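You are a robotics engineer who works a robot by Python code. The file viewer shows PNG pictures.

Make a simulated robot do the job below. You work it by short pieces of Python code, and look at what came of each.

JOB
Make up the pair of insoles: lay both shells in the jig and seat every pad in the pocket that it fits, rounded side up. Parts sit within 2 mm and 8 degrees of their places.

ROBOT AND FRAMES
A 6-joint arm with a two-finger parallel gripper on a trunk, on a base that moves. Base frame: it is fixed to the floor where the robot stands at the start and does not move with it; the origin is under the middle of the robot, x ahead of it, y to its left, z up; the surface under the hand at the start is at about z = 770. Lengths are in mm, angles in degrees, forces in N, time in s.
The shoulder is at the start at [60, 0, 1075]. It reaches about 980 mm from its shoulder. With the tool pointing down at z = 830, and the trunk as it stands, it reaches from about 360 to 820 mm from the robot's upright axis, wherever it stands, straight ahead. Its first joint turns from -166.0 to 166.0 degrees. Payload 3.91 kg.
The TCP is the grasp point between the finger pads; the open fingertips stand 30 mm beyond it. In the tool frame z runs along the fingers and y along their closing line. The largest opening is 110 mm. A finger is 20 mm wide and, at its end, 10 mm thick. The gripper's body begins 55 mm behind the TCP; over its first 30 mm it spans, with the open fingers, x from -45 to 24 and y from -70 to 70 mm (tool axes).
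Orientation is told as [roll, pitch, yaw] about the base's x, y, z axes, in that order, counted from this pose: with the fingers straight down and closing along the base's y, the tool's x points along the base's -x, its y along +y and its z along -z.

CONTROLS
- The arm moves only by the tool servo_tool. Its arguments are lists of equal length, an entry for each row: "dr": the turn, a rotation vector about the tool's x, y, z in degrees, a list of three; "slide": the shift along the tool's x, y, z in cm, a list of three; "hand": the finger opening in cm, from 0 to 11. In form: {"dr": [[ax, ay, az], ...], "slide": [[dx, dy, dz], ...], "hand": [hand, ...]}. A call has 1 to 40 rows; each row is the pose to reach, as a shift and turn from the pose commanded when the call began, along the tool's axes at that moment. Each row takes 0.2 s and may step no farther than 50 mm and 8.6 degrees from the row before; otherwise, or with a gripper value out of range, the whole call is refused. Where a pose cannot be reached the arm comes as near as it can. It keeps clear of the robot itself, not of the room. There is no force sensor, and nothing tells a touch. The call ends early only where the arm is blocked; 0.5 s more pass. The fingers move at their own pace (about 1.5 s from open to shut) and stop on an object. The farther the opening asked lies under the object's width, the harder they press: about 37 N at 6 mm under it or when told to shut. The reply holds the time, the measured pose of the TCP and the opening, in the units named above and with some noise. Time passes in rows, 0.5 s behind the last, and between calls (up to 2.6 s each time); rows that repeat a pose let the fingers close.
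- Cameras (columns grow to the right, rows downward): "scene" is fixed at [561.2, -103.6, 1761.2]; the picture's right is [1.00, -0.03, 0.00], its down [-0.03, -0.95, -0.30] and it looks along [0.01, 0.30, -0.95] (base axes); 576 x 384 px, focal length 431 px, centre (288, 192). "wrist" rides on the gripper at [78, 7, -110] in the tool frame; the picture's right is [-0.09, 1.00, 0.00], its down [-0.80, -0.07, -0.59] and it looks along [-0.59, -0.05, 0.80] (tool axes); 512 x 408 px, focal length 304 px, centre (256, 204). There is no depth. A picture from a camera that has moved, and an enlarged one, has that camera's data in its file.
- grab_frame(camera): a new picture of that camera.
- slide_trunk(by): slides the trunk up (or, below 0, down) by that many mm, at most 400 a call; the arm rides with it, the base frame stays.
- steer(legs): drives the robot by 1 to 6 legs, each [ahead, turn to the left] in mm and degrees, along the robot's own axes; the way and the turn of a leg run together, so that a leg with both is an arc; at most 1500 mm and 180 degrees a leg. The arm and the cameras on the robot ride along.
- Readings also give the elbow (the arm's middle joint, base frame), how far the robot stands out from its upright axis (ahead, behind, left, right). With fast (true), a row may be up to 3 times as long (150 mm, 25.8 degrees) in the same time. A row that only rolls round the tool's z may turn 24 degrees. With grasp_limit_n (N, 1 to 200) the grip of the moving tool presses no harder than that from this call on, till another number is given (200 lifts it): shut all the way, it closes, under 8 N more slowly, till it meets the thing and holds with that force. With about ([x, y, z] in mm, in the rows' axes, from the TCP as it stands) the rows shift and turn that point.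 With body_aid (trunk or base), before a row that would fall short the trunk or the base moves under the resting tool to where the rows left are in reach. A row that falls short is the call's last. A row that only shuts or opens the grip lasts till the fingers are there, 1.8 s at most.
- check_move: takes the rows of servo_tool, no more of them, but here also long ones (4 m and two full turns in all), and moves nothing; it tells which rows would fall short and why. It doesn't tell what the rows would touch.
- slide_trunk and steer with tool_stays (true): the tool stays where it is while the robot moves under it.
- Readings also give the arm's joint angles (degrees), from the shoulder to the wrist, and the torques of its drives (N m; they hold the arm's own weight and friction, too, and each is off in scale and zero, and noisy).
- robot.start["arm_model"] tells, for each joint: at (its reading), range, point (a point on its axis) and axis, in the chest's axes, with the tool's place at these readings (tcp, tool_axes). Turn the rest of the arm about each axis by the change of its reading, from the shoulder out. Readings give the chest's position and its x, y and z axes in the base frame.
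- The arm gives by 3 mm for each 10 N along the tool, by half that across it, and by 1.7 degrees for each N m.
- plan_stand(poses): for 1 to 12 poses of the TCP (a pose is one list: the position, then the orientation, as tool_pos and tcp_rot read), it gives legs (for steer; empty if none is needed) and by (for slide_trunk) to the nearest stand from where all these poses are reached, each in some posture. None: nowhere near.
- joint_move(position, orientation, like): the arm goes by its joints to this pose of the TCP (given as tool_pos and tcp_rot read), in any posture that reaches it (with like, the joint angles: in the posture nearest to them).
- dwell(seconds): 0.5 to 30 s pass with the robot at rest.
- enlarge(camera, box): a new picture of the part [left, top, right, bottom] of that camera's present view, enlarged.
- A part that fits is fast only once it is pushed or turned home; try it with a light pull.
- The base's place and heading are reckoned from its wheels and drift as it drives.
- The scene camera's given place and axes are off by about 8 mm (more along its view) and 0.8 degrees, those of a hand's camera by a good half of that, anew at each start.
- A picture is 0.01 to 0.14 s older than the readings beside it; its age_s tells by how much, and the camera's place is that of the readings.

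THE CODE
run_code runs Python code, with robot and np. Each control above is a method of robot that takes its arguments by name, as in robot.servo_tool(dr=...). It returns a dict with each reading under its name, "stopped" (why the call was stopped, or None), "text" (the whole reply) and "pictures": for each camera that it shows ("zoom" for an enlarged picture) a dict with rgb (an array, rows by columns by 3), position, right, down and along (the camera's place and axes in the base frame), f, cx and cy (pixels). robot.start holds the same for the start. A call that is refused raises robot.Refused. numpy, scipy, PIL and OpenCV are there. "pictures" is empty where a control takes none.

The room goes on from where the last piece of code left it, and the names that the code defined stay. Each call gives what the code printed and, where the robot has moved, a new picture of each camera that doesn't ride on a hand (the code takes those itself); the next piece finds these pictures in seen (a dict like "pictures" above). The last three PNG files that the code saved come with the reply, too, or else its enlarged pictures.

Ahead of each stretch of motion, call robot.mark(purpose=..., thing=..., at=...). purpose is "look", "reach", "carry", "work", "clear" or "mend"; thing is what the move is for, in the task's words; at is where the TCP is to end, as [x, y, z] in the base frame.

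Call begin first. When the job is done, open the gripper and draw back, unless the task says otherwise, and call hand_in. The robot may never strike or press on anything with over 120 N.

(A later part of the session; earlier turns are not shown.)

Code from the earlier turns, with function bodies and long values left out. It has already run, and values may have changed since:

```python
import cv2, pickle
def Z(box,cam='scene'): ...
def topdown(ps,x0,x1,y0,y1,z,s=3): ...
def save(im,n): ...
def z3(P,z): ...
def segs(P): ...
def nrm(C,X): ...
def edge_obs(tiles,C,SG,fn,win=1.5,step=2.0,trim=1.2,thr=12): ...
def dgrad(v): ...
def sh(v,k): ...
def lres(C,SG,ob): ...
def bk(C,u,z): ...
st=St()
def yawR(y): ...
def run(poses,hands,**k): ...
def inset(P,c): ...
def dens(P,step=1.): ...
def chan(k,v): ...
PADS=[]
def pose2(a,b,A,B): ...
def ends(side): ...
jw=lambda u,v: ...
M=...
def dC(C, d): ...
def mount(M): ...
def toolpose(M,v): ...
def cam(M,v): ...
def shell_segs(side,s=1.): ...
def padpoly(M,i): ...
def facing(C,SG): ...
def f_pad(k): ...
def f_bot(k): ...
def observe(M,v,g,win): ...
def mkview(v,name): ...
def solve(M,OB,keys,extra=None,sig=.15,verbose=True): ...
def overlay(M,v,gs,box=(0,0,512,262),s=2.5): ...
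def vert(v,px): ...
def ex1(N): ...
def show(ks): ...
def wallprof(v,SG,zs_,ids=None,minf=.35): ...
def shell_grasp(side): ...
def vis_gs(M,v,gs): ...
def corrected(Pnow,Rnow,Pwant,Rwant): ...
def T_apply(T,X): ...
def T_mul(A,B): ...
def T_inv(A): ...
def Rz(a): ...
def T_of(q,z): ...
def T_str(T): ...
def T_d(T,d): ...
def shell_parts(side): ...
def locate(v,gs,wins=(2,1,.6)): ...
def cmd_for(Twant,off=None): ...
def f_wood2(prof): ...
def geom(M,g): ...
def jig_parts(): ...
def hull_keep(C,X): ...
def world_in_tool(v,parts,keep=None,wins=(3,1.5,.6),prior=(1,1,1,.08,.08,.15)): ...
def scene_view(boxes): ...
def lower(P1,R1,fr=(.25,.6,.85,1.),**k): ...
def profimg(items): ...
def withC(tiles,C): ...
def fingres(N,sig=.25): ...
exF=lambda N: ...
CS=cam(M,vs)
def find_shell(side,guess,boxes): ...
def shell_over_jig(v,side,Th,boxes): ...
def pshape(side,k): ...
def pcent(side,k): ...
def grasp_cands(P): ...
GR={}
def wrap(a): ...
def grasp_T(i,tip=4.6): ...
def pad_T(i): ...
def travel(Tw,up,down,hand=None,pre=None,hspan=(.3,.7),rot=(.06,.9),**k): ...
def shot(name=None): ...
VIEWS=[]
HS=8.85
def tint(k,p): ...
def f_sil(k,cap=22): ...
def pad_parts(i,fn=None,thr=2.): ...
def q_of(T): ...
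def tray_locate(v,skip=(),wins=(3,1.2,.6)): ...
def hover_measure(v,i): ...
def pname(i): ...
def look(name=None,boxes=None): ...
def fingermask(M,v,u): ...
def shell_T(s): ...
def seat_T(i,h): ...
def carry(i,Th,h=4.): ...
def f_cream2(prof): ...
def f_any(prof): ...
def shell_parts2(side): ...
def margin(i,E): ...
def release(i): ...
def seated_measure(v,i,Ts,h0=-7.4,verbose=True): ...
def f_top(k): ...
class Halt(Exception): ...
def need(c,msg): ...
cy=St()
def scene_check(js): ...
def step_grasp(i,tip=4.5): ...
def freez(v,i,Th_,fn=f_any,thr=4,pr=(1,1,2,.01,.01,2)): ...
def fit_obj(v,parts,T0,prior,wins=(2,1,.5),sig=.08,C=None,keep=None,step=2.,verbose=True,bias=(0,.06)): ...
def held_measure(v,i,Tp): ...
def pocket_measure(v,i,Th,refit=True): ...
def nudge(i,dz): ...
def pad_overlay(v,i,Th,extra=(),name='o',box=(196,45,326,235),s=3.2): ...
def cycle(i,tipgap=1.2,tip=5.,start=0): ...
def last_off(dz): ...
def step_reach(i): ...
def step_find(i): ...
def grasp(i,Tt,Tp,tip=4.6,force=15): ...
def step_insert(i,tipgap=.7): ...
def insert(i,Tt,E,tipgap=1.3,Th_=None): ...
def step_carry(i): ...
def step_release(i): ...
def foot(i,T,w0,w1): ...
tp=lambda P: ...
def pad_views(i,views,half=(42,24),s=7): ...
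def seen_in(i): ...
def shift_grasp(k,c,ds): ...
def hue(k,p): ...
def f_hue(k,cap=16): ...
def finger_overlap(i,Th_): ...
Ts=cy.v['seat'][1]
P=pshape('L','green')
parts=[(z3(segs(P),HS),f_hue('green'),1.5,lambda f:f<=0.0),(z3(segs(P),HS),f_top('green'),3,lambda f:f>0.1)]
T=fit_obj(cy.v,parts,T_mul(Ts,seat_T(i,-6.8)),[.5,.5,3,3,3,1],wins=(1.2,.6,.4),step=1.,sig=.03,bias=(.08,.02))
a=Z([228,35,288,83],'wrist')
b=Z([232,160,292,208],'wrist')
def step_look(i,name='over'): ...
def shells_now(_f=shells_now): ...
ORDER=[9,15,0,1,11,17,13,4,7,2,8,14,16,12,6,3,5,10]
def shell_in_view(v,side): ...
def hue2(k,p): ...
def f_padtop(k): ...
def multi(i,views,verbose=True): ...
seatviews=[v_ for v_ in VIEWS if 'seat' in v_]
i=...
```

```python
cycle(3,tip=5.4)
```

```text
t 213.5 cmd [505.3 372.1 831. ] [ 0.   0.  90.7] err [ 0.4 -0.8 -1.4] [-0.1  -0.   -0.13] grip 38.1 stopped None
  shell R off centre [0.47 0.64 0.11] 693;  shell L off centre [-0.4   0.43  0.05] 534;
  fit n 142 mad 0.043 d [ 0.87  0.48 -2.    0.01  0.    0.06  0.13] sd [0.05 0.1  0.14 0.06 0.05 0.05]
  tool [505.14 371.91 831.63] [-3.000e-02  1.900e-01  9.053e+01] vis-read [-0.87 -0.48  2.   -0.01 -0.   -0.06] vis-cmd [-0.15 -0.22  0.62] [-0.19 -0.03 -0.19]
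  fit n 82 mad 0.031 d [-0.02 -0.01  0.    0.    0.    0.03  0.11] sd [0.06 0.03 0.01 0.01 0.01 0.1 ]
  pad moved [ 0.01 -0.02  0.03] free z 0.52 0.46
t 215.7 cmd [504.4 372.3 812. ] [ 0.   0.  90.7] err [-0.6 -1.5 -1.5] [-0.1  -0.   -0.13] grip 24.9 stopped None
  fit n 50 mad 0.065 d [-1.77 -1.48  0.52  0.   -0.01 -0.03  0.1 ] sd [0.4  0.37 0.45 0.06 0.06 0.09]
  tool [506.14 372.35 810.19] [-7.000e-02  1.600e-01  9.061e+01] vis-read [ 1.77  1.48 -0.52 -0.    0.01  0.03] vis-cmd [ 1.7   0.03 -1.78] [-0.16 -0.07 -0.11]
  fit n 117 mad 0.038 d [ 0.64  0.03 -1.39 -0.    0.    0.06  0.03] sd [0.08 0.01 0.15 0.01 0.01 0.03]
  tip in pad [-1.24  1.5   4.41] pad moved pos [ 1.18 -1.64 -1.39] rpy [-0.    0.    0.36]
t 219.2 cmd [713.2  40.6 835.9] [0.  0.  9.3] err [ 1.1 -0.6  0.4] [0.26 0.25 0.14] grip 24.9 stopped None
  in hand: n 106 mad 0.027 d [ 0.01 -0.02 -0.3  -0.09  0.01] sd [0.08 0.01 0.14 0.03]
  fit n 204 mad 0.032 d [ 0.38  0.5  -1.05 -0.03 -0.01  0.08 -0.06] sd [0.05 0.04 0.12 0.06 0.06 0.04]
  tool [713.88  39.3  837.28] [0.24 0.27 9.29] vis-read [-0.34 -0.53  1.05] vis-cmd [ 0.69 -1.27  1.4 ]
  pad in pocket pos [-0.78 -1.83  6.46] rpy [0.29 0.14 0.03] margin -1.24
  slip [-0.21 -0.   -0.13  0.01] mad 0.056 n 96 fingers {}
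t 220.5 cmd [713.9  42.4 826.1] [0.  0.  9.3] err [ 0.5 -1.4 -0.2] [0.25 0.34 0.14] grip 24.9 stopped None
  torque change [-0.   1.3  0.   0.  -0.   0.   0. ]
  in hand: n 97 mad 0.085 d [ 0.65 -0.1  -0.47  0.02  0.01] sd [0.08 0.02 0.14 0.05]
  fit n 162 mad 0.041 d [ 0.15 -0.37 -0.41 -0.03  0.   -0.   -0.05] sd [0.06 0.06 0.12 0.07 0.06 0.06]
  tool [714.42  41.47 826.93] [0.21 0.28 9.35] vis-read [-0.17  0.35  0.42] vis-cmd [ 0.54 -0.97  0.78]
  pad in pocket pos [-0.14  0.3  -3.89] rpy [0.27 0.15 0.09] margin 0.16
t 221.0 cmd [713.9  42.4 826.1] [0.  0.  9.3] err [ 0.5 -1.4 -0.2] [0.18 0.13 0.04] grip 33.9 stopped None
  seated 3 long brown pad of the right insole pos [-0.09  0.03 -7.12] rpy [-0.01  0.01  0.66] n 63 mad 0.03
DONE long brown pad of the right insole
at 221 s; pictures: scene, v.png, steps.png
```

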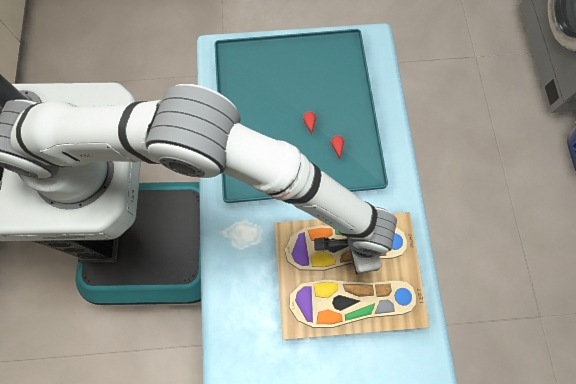

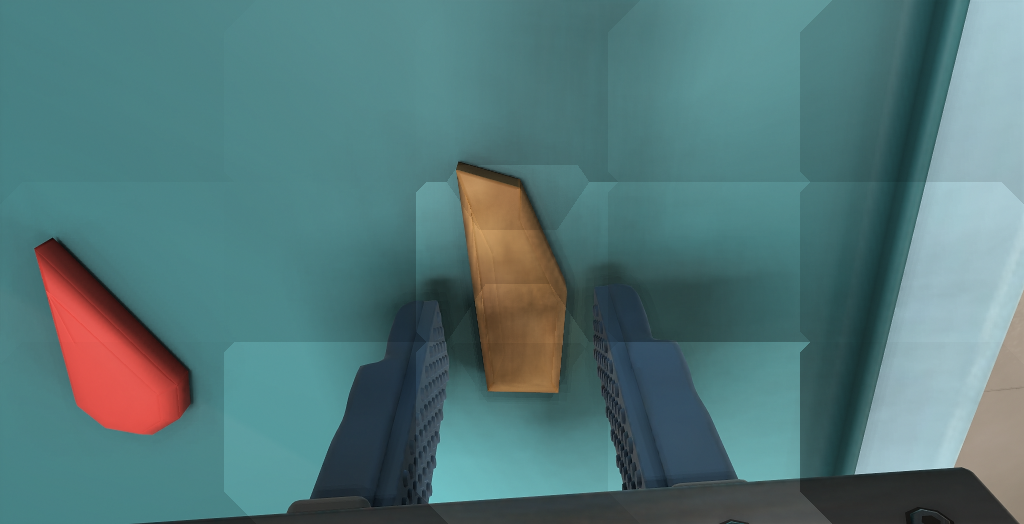

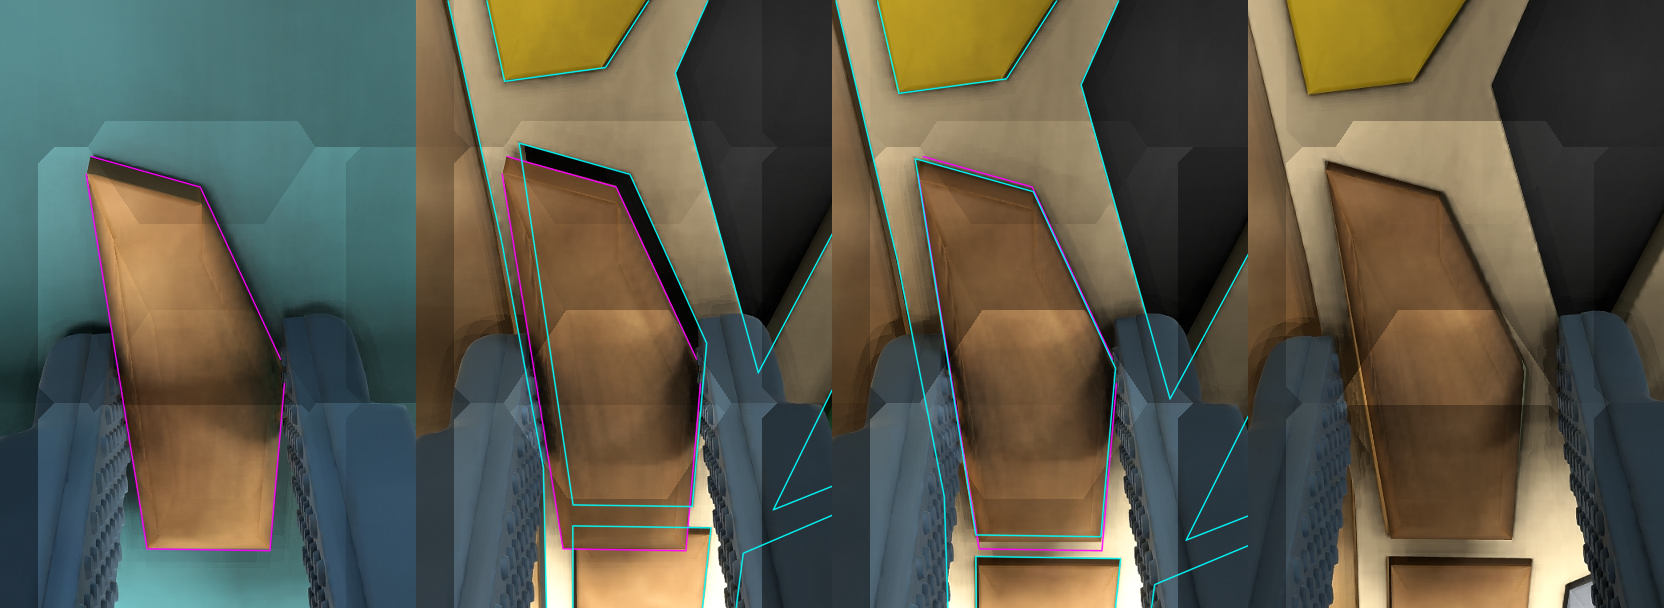

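```python
PADS[10]['side']='R'
def step_grasp(i,tip=4.5):
    p=PADS[i];w=GR[p['side'],p['k']]['w']
    r=grasp(i,cy.Tt,cy.Tp,tip); cy.vg=v=shot(); cy.Tt,cy.Th=held_measure(v,i,cy.Tp); pad_overlay(v,i,cy.Th,name='held')
    t=T_apply(T_inv(cy.Th),np.array([0,0,30.]))[2]
    need(w-3<r['grip_width']<w+1,'grip width %.1f for %.1f'%(r['grip_width'],w)); need(3<t<7.2,'grip height'); need(fit_obj.info['mad']<.07,'held fit')
cy.ims=[]
try: step_reach(10); step_grasp(10,6.5); step_carry(10)
except Halt as e: print('HALT',e)
```

```text
t 225.0 cmd [694.8 322.3 831.6] [   0.     0.  -106.1] err [-0.8 -0.9 -0. ] [-0.16  0.15 -0.09] grip 43.9 stopped None
  shell R off centre [-0.25 -0.07  0.04] 650;  shell L off centre [-0.4   0.43  0.05] 534;
  fit n 125 mad 0.032 d [ 0.23  1.7  -0.29  0.   -0.02 -0.06  0.09] sd [0.07 0.08 0.14 0.06 0.06 0.04]
  tool [693.42 320.19 831.47] [  -0.22   -0.19 -106.2 ] vis-read [-0.23 -1.7   0.29 -0.    0.02  0.06] vis-cmd [-1.36 -2.09 -0.16] [-0.12  0.27 -0.09]
  fit n 53 mad 0.034 d [ 0.   -0.08  0.   -0.   -0.    0.22  0.06] sd [0.07 0.05 0.01 0.01 0.01 0.15]
  pad moved [-0.08 -0.01  0.22] free z 0.85 0.67
t 227.3 cmd [696.5 323.6 813.6] [   0.     0.  -106.1] err [-1.2 -1.4 -0.6] [-0.15 -0.16 -0.09] grip 31.2 stopped None
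  fit n 71 mad 0.014 d [ 0.49  0.84  0.61  0.    0.   -0.02  0.03] sd [0.31 0.12 0.47 0.06 0.06 0.08]
  tool [694.47 321.87 812.76] [ 9.0000e-02 -1.1000e-01 -1.0621e+02] vis-read [-0.49 -0.84 -0.61 -0.   -0.    0.02] vis-cmd [-2.   -1.73 -0.81] [-0.13 -0.06 -0.1 ]
  fit n 86 mad 0.008 d [-0.11  0.07  0.23  0.   -0.   -0.04  0.03] sd [0.11 0.06 0.23 0.01 0.01 0.05]
  tip in pad [-5.56 -0.96  5.37] pad moved pos [-0.47 -0.59  0.23] rpy [ 0.   -0.   -0.31]
t 230.7 cmd [671.6  60.5 836.3] [  0.    0.  -17.1] err [-0.7 -0.3  1.1] [-0.19  0.06 -0.22] grip 31.2 stopped None
  in hand: n 99 mad 0.034 d [ 0.33 -0.14 -0.71 -0.02  0.01] sd [0.09 0.04 0.19 0.05]
  fit n 160 mad 0.034 d [ 0.49 -0.33 -0.48 -0.03 -0.    0.01 -0.06] sd [0.04 0.03 0.12 0.07 0.06 0.04]
  tool [670.78  60.24 837.22] [ -0.17   0.03 -17.27] vis-read [-0.51  0.28  0.48] vis-cmd [-0.78 -0.26  0.96]
  pad in pocket pos [ 0.57 -0.24  5.43] rpy [-0.19  0.21 -0.19] margin -0.03
  slip [-0.12  0.04 -0.17 -0.05] mad 0.056 n 100 fingers {'yellow': 7.1, 'orange': -0.5, 'green': 2.8}
at 231 s; pictures: scene, v.png, steps.png
```

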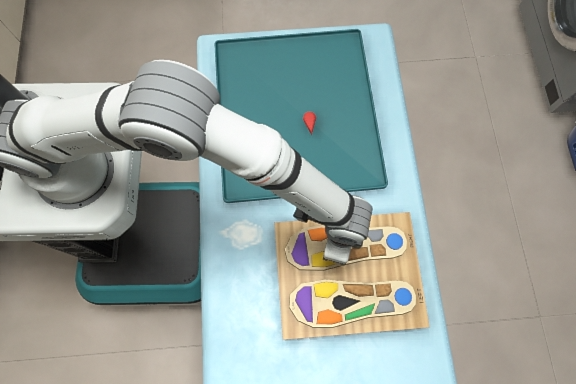

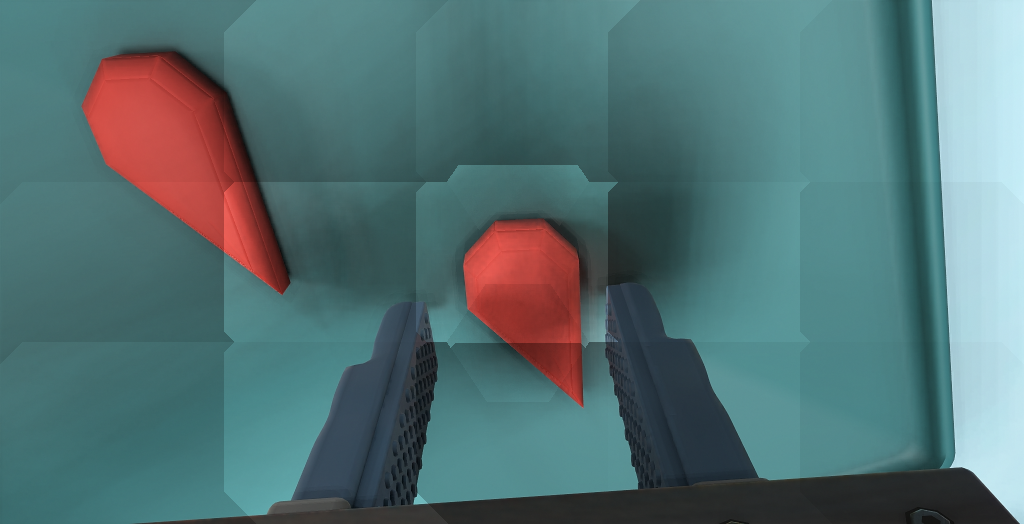

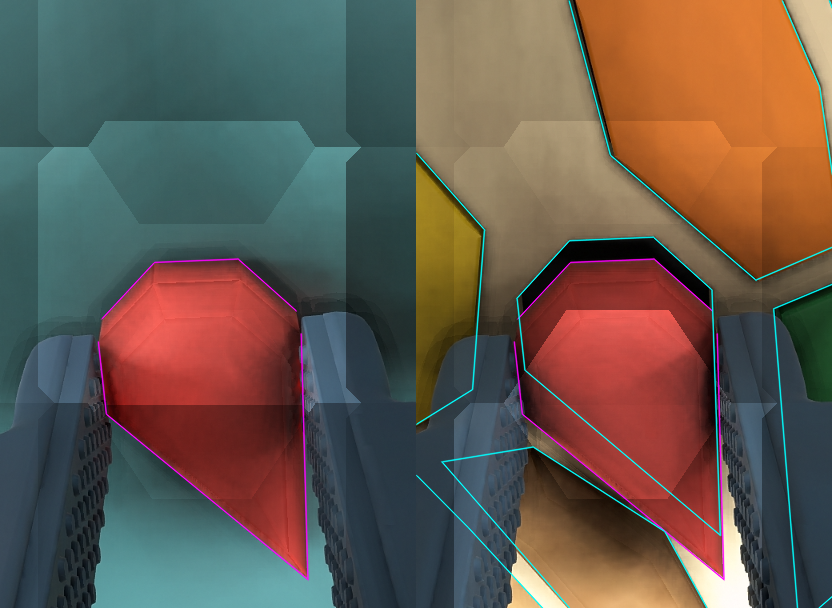

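```python
def release(i):
    p=PADS[i]; w=GR[p['side'],p['k']]['w']
    robot.mark(purpose='clear',thing=pname(i),at=st.P.round(1).tolist())
    return run([(st.P,st.R)],[w+5])
cycle(10,tipgap=3.2,start=3)
```

```text
t 232.0 cmd [671.   60.7 828.3] [  0.    0.  -17.1] err [-1.8 -1.1  0.2] [-0.22 -0.04 -0.22] grip 31.2 stopped None
  torque change [ 0.4  0.8  0.  -0.   0.   0.   0. ]
  in hand: n 96 mad 0.024 d [ 0.51  0.15 -0.24  0.17  0.01] sd [0.11 0.05 0.2  0.06]
  fit n 145 mad 0.035 d [ 0.24 -0.38 -0.55 -0.02  0.02  0.01 -0.06] sd [0.05 0.04 0.11 0.07 0.06 0.04]
  tool [669.54  60.42 829.48] [ -0.2   -0.07 -17.28] vis-read [-0.27  0.36  0.55] vis-cmd [-1.44 -0.28  1.14]
  pad in pocket pos [-0.62 -0.04 -2.31] rpy [-0.26  0.13 -0.21] margin -0.09
t 232.5 cmd [671.   60.7 828.3] [  0.    0.  -17.1] err [-0.6 -0.5  1.4] [-0.29  0.09 -0.22] grip 36.9 stopped None
  seated 10 red pad of the right insole pos [-0.17  0.54 -6.5 ] rpy [-0.1  -0.41 -0.33] n 71 mad 0.10
DONE red pad of the right insole
at 233 s; pictures: scene, steps.png
```

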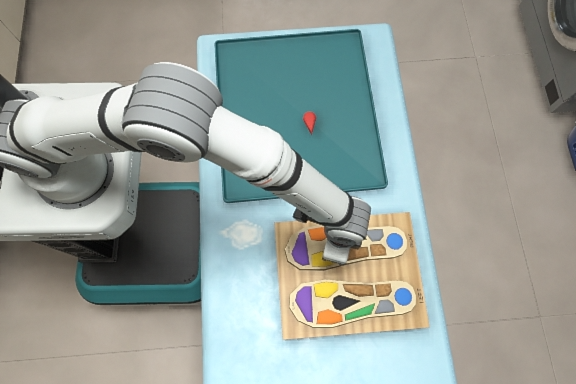

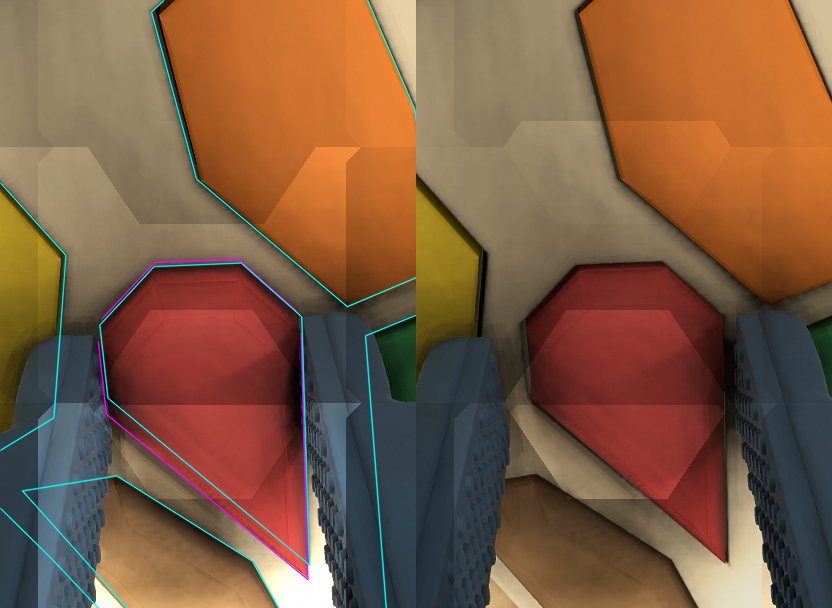

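```python
cy.ims=[]
try: step_reach(5); step_grasp(5,6.7); step_carry(5)
except Halt as e: print('HALT',e)
```

```text
t 235.4 cmd [631.5 390.2 831.4] [  0.    0.  -66.3] err [-0.8 -0.1 -0.3] [-0.22  0.01  0.17] grip 44.0 stopped None
  shell R off centre [ 0.1   0.68 -0.14] 613;  shell L off centre [-0.4   0.43  0.05] 534;
  fit n 66 mad 0.030 d [ 0.86  0.8   0.7   0.   -0.    0.02  0.03] sd [0.1  0.24 0.52 0.06 0.06 0.08]
  tool [631.09 389.29 829.7 ] [ -0.15  -0.2  -66.16] vis-read [-0.86 -0.8  -0.7  -0.    0.   -0.02] vis-cmd [-0.39 -0.9  -1.67] [-0.25  0.06  0.11]
  fit n 66 mad 0.020 d [-0.   -0.    0.    0.   -0.    0.04  0.03] sd [0.06 0.04 0.01 0.01 0.01 0.13]
  pad moved [-0.    0.    0.04] free z 0.35 0.62
t 237.4 cmd [630.7 390.9 814.8] [  0.    0.  -66.3] err [-1.1 -2.2 -1.4] [-0.26  0.1   0.17] grip 31.0 stopped None
  no references
  fit n 102 mad 0.015 d [-0.05 -0.02  0.12  0.   -0.    0.    0.03] sd [0.11 0.04 0.22 0.01 0.01 0.04]
  tip in pad [-4.2   1.37  7.09] pad moved pos [-0.09 -0.91  0.12] rpy [ 0.   -0.    0.25]
t 241.0 cmd [677.9 -64.1 837.7] [ 0.   0.  22.5] err [-0.  -0.6 -0.3] [-0.18 -0.08  0.11] grip 31.0 stopped None
  in hand: n 104 mad 0.021 d [ 0.43  0.16 -0.76 -0.16  0.01] sd [0.09 0.03 0.18 0.04]
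  fit n 158 mad 0.019 d [ 1.1   0.76 -1.13  0.   -0.02  0.02 -0.06] sd [0.04 0.03 0.11 0.07 0.06 0.04]
  tool [677.32 -64.53 838.61] [-0.2   0.04 22.6 ] vis-read [-1.05 -0.8   1.13] vis-cmd [-0.6  -0.47  0.88]
  pad in pocket pos [-0.08 -0.18  5.12] rpy [-0.06  0.17  0.11] margin 0.29
  slip [-0.08  0.03 -0.1  -0.08] mad 0.026 n 103 fingers {'yellow': 6.6, 'orange': -1.8, 'green': 2.8}
at 241 s; pictures: scene, v.png, steps.png
```

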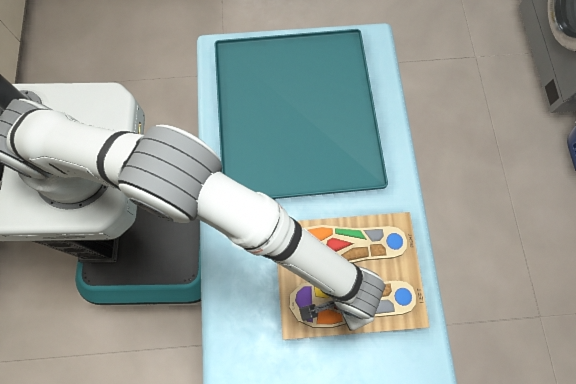

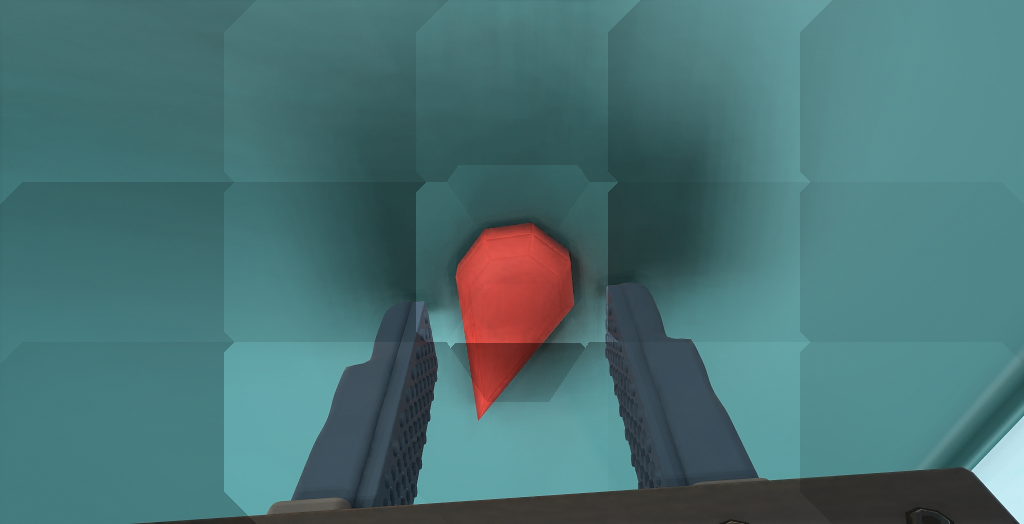

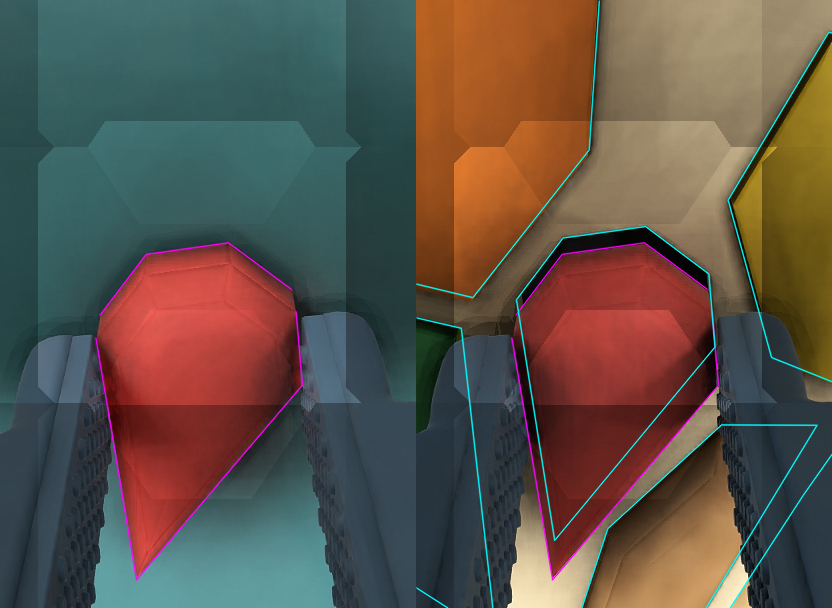

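```python
cycle(5,tipgap=4.0,start=3)
```

```text
t 242.2 cmd [678.  -63.9 829.2] [ 0.   0.  22.5] err [-0.7 -1.1  0.3] [-0.18 -0.08  0.11] grip 31.0 stopped None
  torque change [ 0.3  0.6 -0.  -0.2  0.1 -0.  -0. ]
  in hand: n 103 mad 0.027 d [-0.    0.16 -0.33 -0.34  0.01] sd [0.09 0.03 0.19 0.05]
  fit n 132 mad 0.018 d [ 0.    0.23 -0.47  0.01 -0.01 -0.06 -0.05] sd [0.05 0.04 0.11 0.07 0.06 0.04]
  tool [677.78 -64.35 830.24] [-0.2   0.04 22.64] vis-read [ 0.01 -0.23  0.47] vis-cmd [-0.22 -0.47  1.08]
  pad in pocket pos [ 0.39 -0.02 -3.26] rpy [-0.06  0.17  0.14] margin 0.30
t 242.8 cmd [678.  -63.9 829.2] [ 0.   0.  22.5] err [-0.9 -1.2  0.5] [-0.18 -0.08  0.11] grip 37.0 stopped None
  seated 5 red pad of the left insole pos [-0.25  0.11 -5.91] rpy [-0.   -0.26 -0.49] n 64 mad 0.10
DONE red pad of the left insole
at 243 s; pictures: scene, steps.png
```

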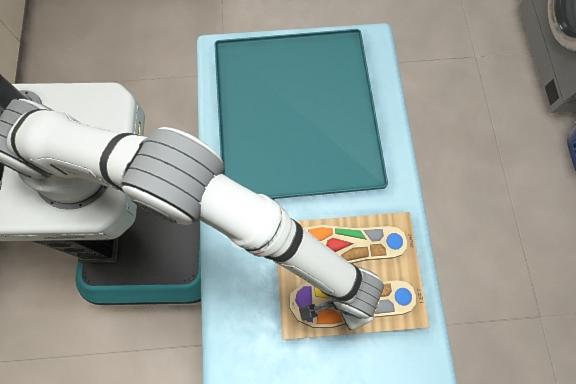

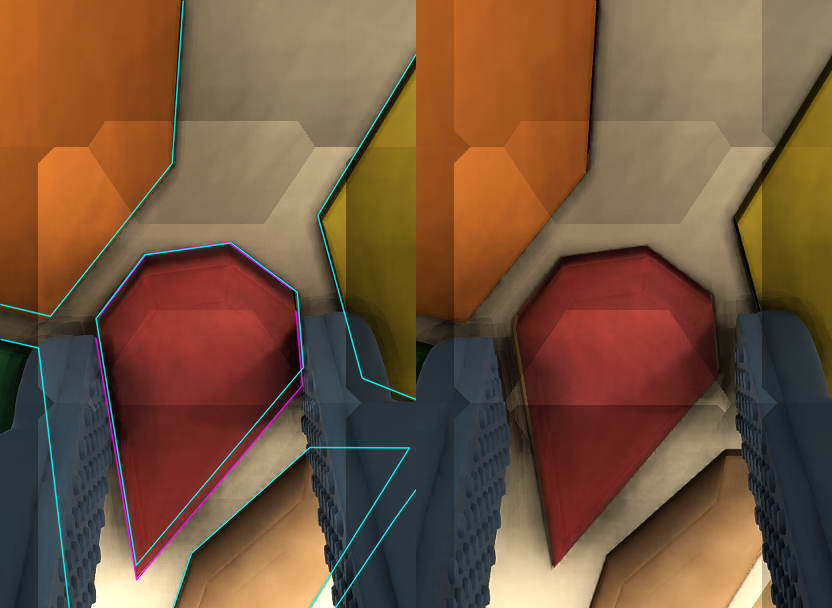

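```python
robot.mark(purpose='clear',thing='insoles',at=[580,130,1020])
st.off=(np.eye(3),np.zeros(3))
po,hs=travel((yawR(0),np.array([580,130,1020.])),70,0,hand=110,hspan=(.3,.7),rot=(.15,1.))
r=run(po,hs); vf=shot('v')
svf=shells_now()
im=topdown(withC(svf['tiles'],CS),525,875,-145,145,M['zin'][0],4); save(im,'final')
late=[v_ for v_ in VIEWS if 'seat' in v_]
for i in ORDER:
    multi(i,[v_ for v_ in late if ORDER.index(v_['seat'][0])>=ORDER.index(i)]+[svf,vf])
```

```text
t 245.2 cmd [ 580.  130. 1020.] [0. 0. 0.] err [-1.7 -1.1 -1.2] [-0.1  0.2 -0.1] grip 110.1 stopped None
  shell R off centre [ 0.09  0.68 -0.15] 613;  shell L off centre [-0.36  0.61 -0.01] 478;
grey pad of the right insole         dx -0.29 dy -0.22 z -7.13(+-0.14) tilt   0.0   1.1(+-0.6) yaw  -0.3  rim above shell 1.3..2.2  n 114/5 mad 0.07
grey pad of the left insole          dx -0.38 dy  0.15 z -7.28(+-0.11) tilt   0.4   0.1(+-0.5) yaw  -0.0  rim above shell 1.5..1.7  n 138/5 mad 0.03
purple pad of the right insole       dx -0.20 dy  0.46 z -7.20(+-0.18) tilt  -0.0   0.7(+-0.7) yaw   0.1  rim above shell 1.5..1.9  n 173/4 mad 0.05
purple pad of the left insole        dx  0.21 dy  0.37 z -7.22(+-0.19) tilt  -0.2   1.0(+-0.9) yaw  -0.1  rim above shell 1.2..2.0  n 183/4 mad 0.05
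yellow pad of the right insole       dx  0.18 dy -0.33 z -7.19(+-0.10) tilt  -2.2   1.2(+-0.4) yaw  -0.6  rim above shell 0.9..2.7  n 183/7 mad 0.18
yellow pad of the left insole        dx  0.19 dy  0.04 z -7.12(+-0.08) tilt  -0.0   0.2(+-0.3) yaw  -0.1  rim above shell 1.6..1.8  n 177/8 mad 0.07
orange pad of the right insole       dx -0.02 dy  0.27 z -6.67(+-0.18) tilt   0.0   1.3(+-0.8) yaw  -0.1  rim above shell 1.6..2.8  n 145/5 mad 0.10
orange pad of the left insole        dx  0.44 dy  0.28 z -7.14(+-0.18) tilt   0.1   0.3(+-0.9) yaw  -0.1  rim above shell 1.5..1.9  n 152/5 mad 0.05
small brown pad of the right insole  dx -0.26 dy -0.35 z -6.27(+-0.17) tilt  -3.2   5.2(+-0.8) yaw  -1.3  rim above shell 0.7..4.7  n 90/5 mad 0.16
small brown pad of the left insole   dx -0.18 dy  0.37 z -7.22(+-0.08) tilt  -0.3   0.0(+-0.4) yaw  -0.1  rim above shell 1.5..1.7  n 119/6 mad 0.06
blue pad of the right insole         dx -0.01 dy  0.00 z -6.67(+-0.34) tilt   0.7  -0.7(+-1.2) yaw  -0.1  rim above shell 1.9..2.5  n 51/2 mad 0.10
blue pad of the left insole          dx -0.04 dy -0.31 z -7.06(+-0.34) tilt  -0.5   1.4(+-1.2) yaw  -0.2  rim above shell 1.3..2.3  n 50/2 mad 0.05
green pad of the right insole        dx  0.18 dy  0.40 z -7.38(+-0.14) tilt  -0.6   0.5(+-0.8) yaw   0.0  rim above shell 1.2..1.8  n 145/6 mad 0.06
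green pad of the left insole         dx  0.60 dy -0.01 z -7.27(+-0.09) tilt  -0.0  -0.1(+-0.6) yaw   0.6  rim above shell 1.5..1.6  n 185/6 mad 0.06
long brown pad of the left insole    dx  0.22 dy  0.29 z -5.02(+-0.35) tilt   0.3  -0.6(+-1.9) yaw  -0.0  rim above shell 3.5..4.2  n 71/3 mad 0.11
long brown pad of the right insole   dx -0.03 dy  0.10 z -6.39(+-0.29) tilt   0.3  -0.5(+-1.8) yaw   0.3  rim above shell 2.1..2.8  n 96/3 mad 0.09
red pad of the left insole           dx  0.26 dy  0.13 z -6.79(+-0.16) tilt  -1.9   0.7(+-1.1) yaw  -0.1  rim above shell 1.6..2.7  n 90/3 mad 0.02
red pad of the right insole          dx  0.06 dy  0.22 z -7.18(+-0.20) tilt  -1.8  -0.8(+-1.1) yaw  -0.7  rim above shell 1.0..2.2  n 132/3 mad 0.10
at 245 s; pictures: scene, v.png, final.png
```

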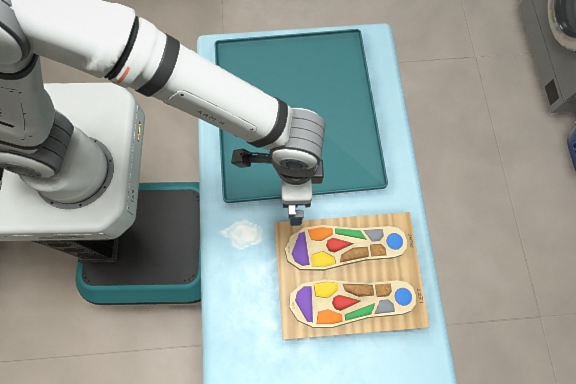

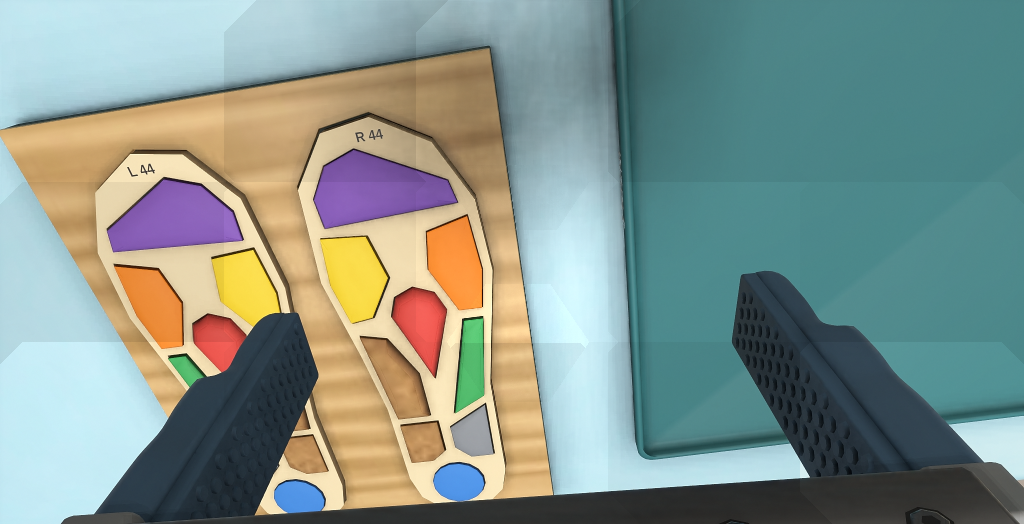

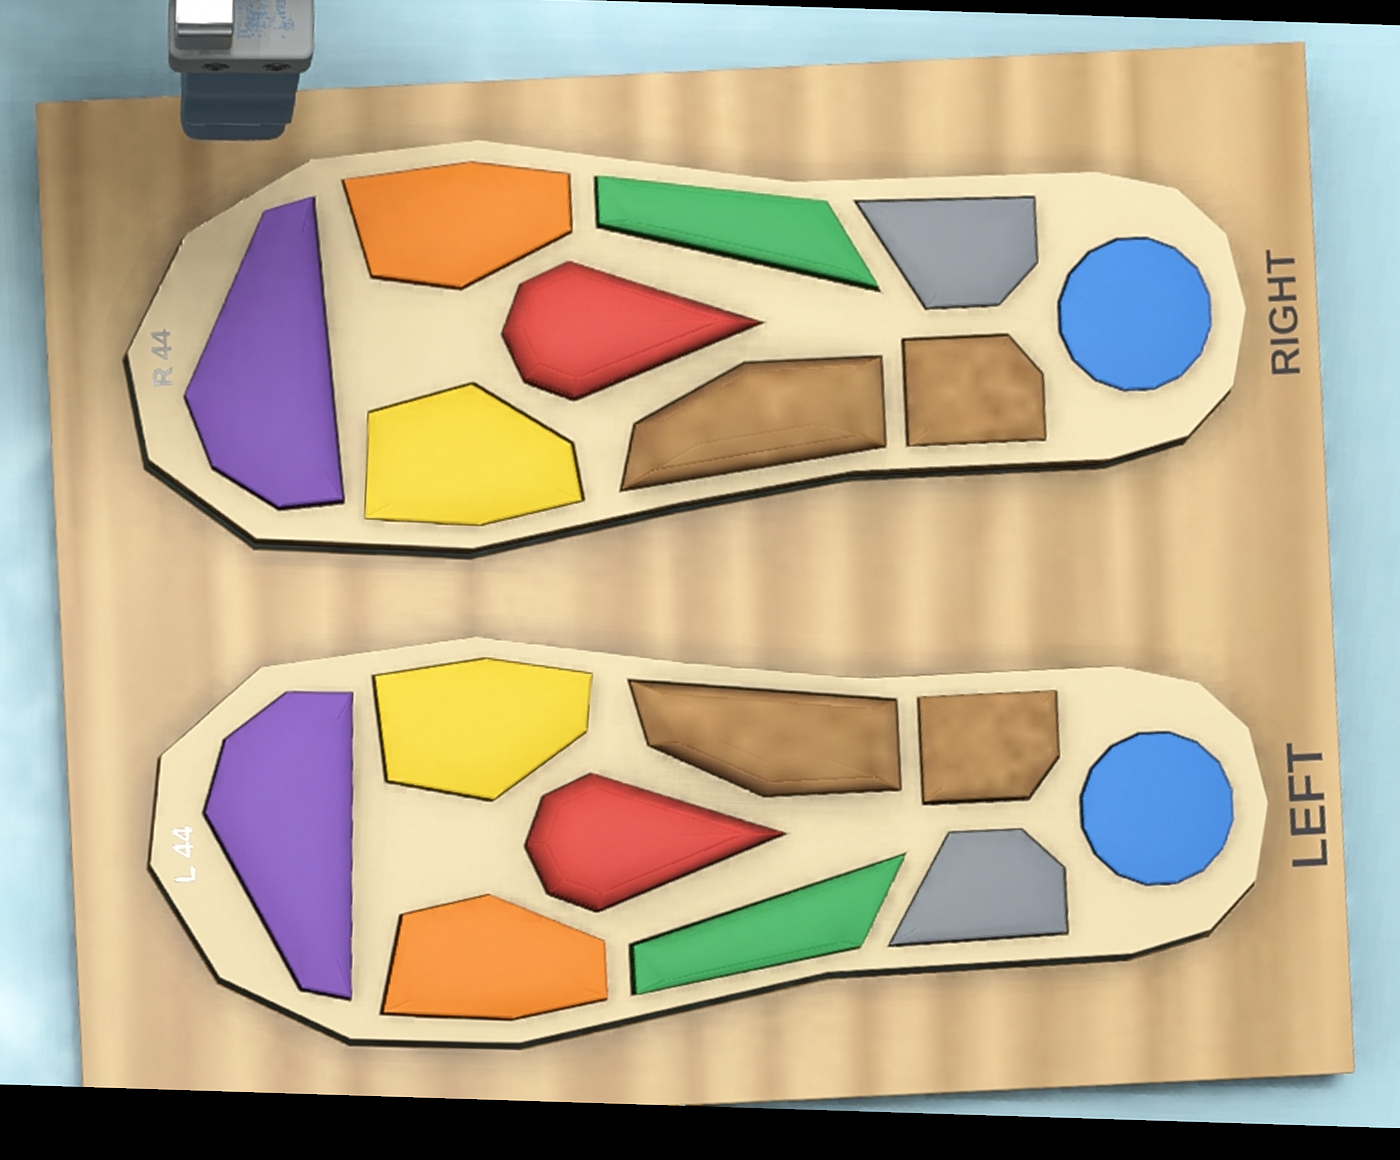

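```python
def pocket_view(i,v_,half=(40,22),s=7,draw=True):
    p=PADS[i];C=shell_in_view(v_,p['side'])
    if C is None: return None
    c=pcent(p['side'],p['k']); xs=(np.arange(2*half[0]*s)+.5)/s-half[0]; ys=half[1]-(np.arange(2*half[1]*s)+.5)/s
    X,Y=np.meshgrid(xs,ys); u,dp=nrm(C,np.stack([X+c[0],Y+c[1],0*X],-1)); im=np.zeros(X.shape+(3,),np.uint8);best=np.zeros(X.shape)
    for t in v_['tiles']:
        h,w=t['rgb'].shape[:2];x=(u[...,0]*t['f']+t['cx']).astype(np.float32);y=(u[...,1]*t['f']+t['cy']).astype(np.float32);sc=np.minimum(np.minimum(x,w-x),np.minimum(y,h-y));m=sc>best
        if m.any(): im[m]=cv2.remap(t['rgb'],x-.5,y-.5,cv2.INTER_CUBIC)[m];best[m]=sc[m]
    uc=nrm(C,z3(pshape(p['side'],p['k'])+c,0))[0]
    if (best>0).mean()<.6 or (v_['kind']!='scene' and fingermask(M,v_,uc).mean()>.45): return None
    V=bk(C,nrm(C,z3(pshape(p['side'],p['k'])+c,HS-7.2))[0],0)[:,:2]-c
    for q in V: cv2.circle(im,(int((q[0]+half[0])*s),int((half[1]-q[1])*s)),2,(0,255,255),-1)
    cv2.putText(im,'%d %s tan %.2f %.2f'%(i,v_['name'],(c[0]-C[1][0])/C[1][2],(c[1]-C[1][1])/C[1][2]),(5,15),0,.5,(0,0,255)); return im
for i,nm,half in((7,'c7',(25,20)),(6,'c6',(42,22)),(3,'c3',(42,22))):
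    L=[pocket_view(i,v_,half) for v_ in [v_ for v_ in late if ORDER.index(v_['seat'][0])>=ORDER.index(i)]+[vf,svf]]; L=[a for a in L if a is not None]
    n=4 if i==7 else 3; L+=[np.zeros_like(L[0])]*(-len(L)%n); save(np.vstack([np.hstack(L[k:k+n]) for k in range(0,len(L),n)]),nm)
```

```text
at 245 s; pictures: c7.png, c6.png, c3.png
```

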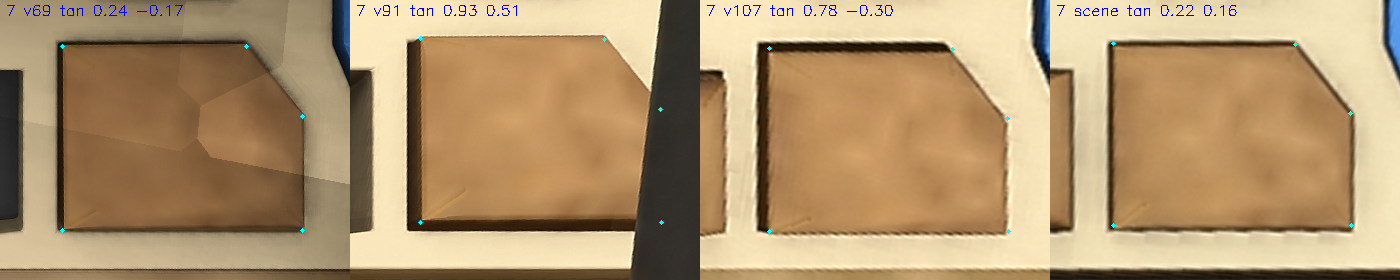

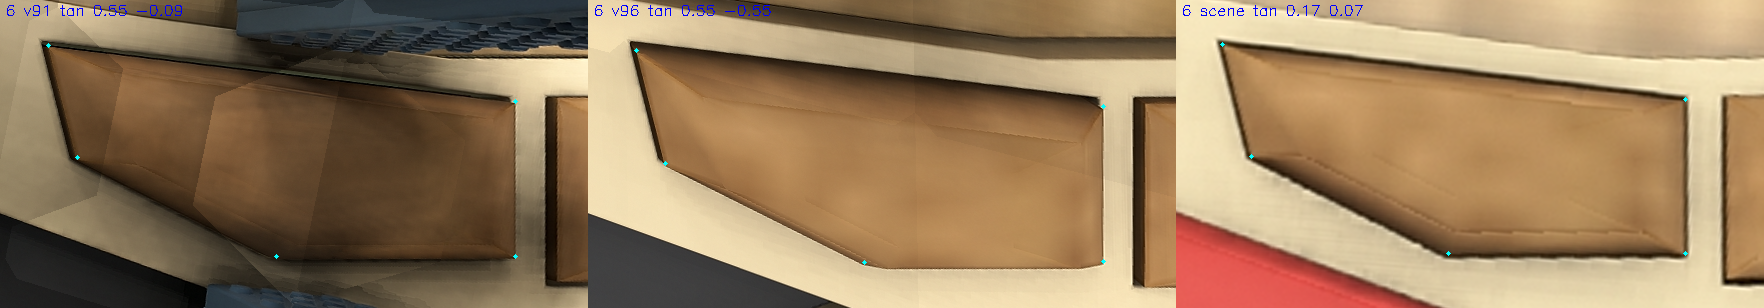

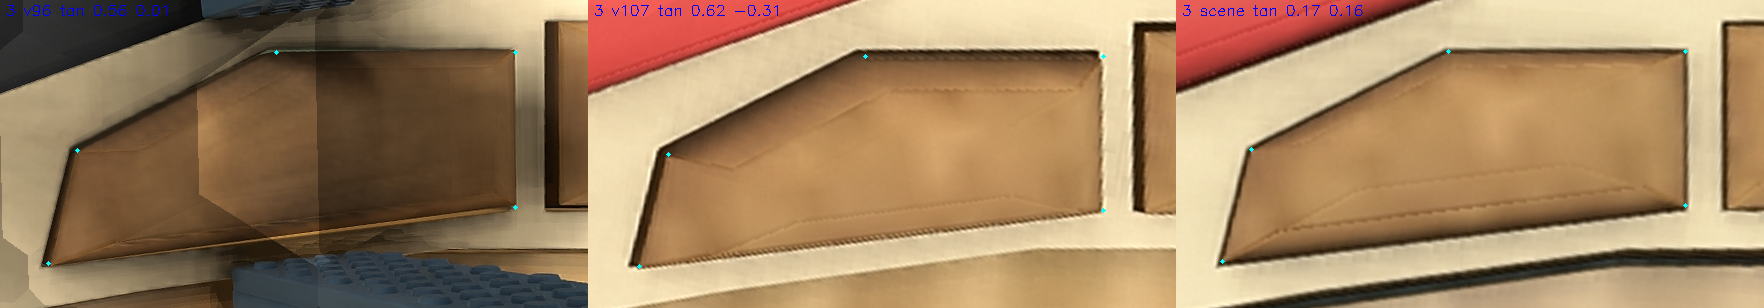

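```python
T=fit_obj(svf,[(geom(M,('jout',))-[700,0,0],f_wood2,10,None)],(np.eye(3),np.array([700.,0,0])),[3,3,.01,.01,.01,2],C=CS,wins=(2,.8)); print('jig moved',(T[1]-[700,0,0]).round(2),q_of(T)[2].round(3))
Tt=world_in_tool(vf,[(geom(M,('jout',)),f_wood2,10,None)])
for s in 'RL':
    T=fit_obj(vf,shell_parts2(s),T_mul(T_inv(Tt),shell_T(s)),[.15,.15,3,2,2,.1],wins=(2,.8),bias=(-.05,.02),verbose=False); W=T_mul(Tt,T); print(s,T_str(W),'top above jig %.2f'%(W[1][2]-M['zj'][0]),'off centre',(M['in'+s]-M['j'+s]).round(2))
def enh(a): g_=a.astype(np.float32); g_=g_+5*(g_-cv2.GaussianBlur(g_,(0,0),4)); return np.clip(g_,0,255).astype(np.uint8)
L=[enh(pocket_view(i,v_,(24,24),8)) for i in (8,14) for v_ in ([v_ for v_ in late if v_['seat'][0]==i][0],svf)]
save(np.hstack(L),'blue')
```

```text
fit n 453 mad 0.018 d [ 0.    0.01 -0.   -0.    0.   -0.   -0.  ] sd [0.13 0.13 0.01 0.01 0.01 0.01]
jig moved [ 0.    0.01 -0.  ] -0.003
  fit n 341 mad 0.023 d [ 0.12 -0.08 -1.41  0.01  0.02  0.11 -0.04] sd [0.19 0.27 0.37 0.07 0.04 0.01]
  tool [ 578.55  129.45 1020.35] [-0.16  0.17 -0.19] vis-read [-0.12  0.08  1.41 -0.01 -0.02 -0.11] vis-cmd [-1.45 -0.55  0.35] [-0.16  0.17 -0.19]
R pos [689.78  60.73 796.55] rpy [-0.07  0.03  2.63] top above jig 6.25 off centre [ 0.09  0.68 -0.15]
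L pos [695.32 -62.58 796.35] rpy [-0.01  0.01  2.71] top above jig 6.05 off centre [-0.36  0.61 -0.01]
at 245 s; pictures: blue.png
```

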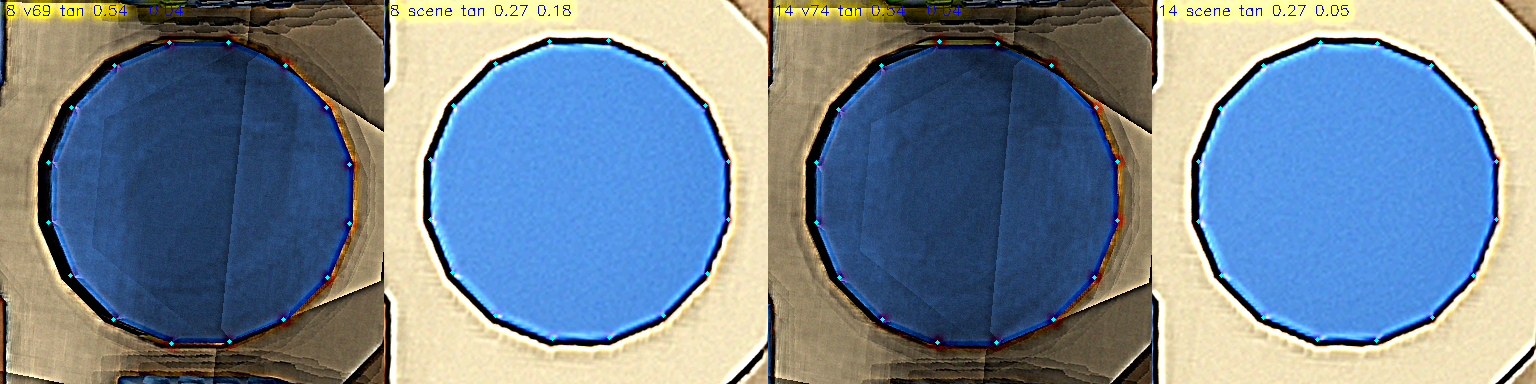

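Request:
hand_in()

```text
Handed in.
```

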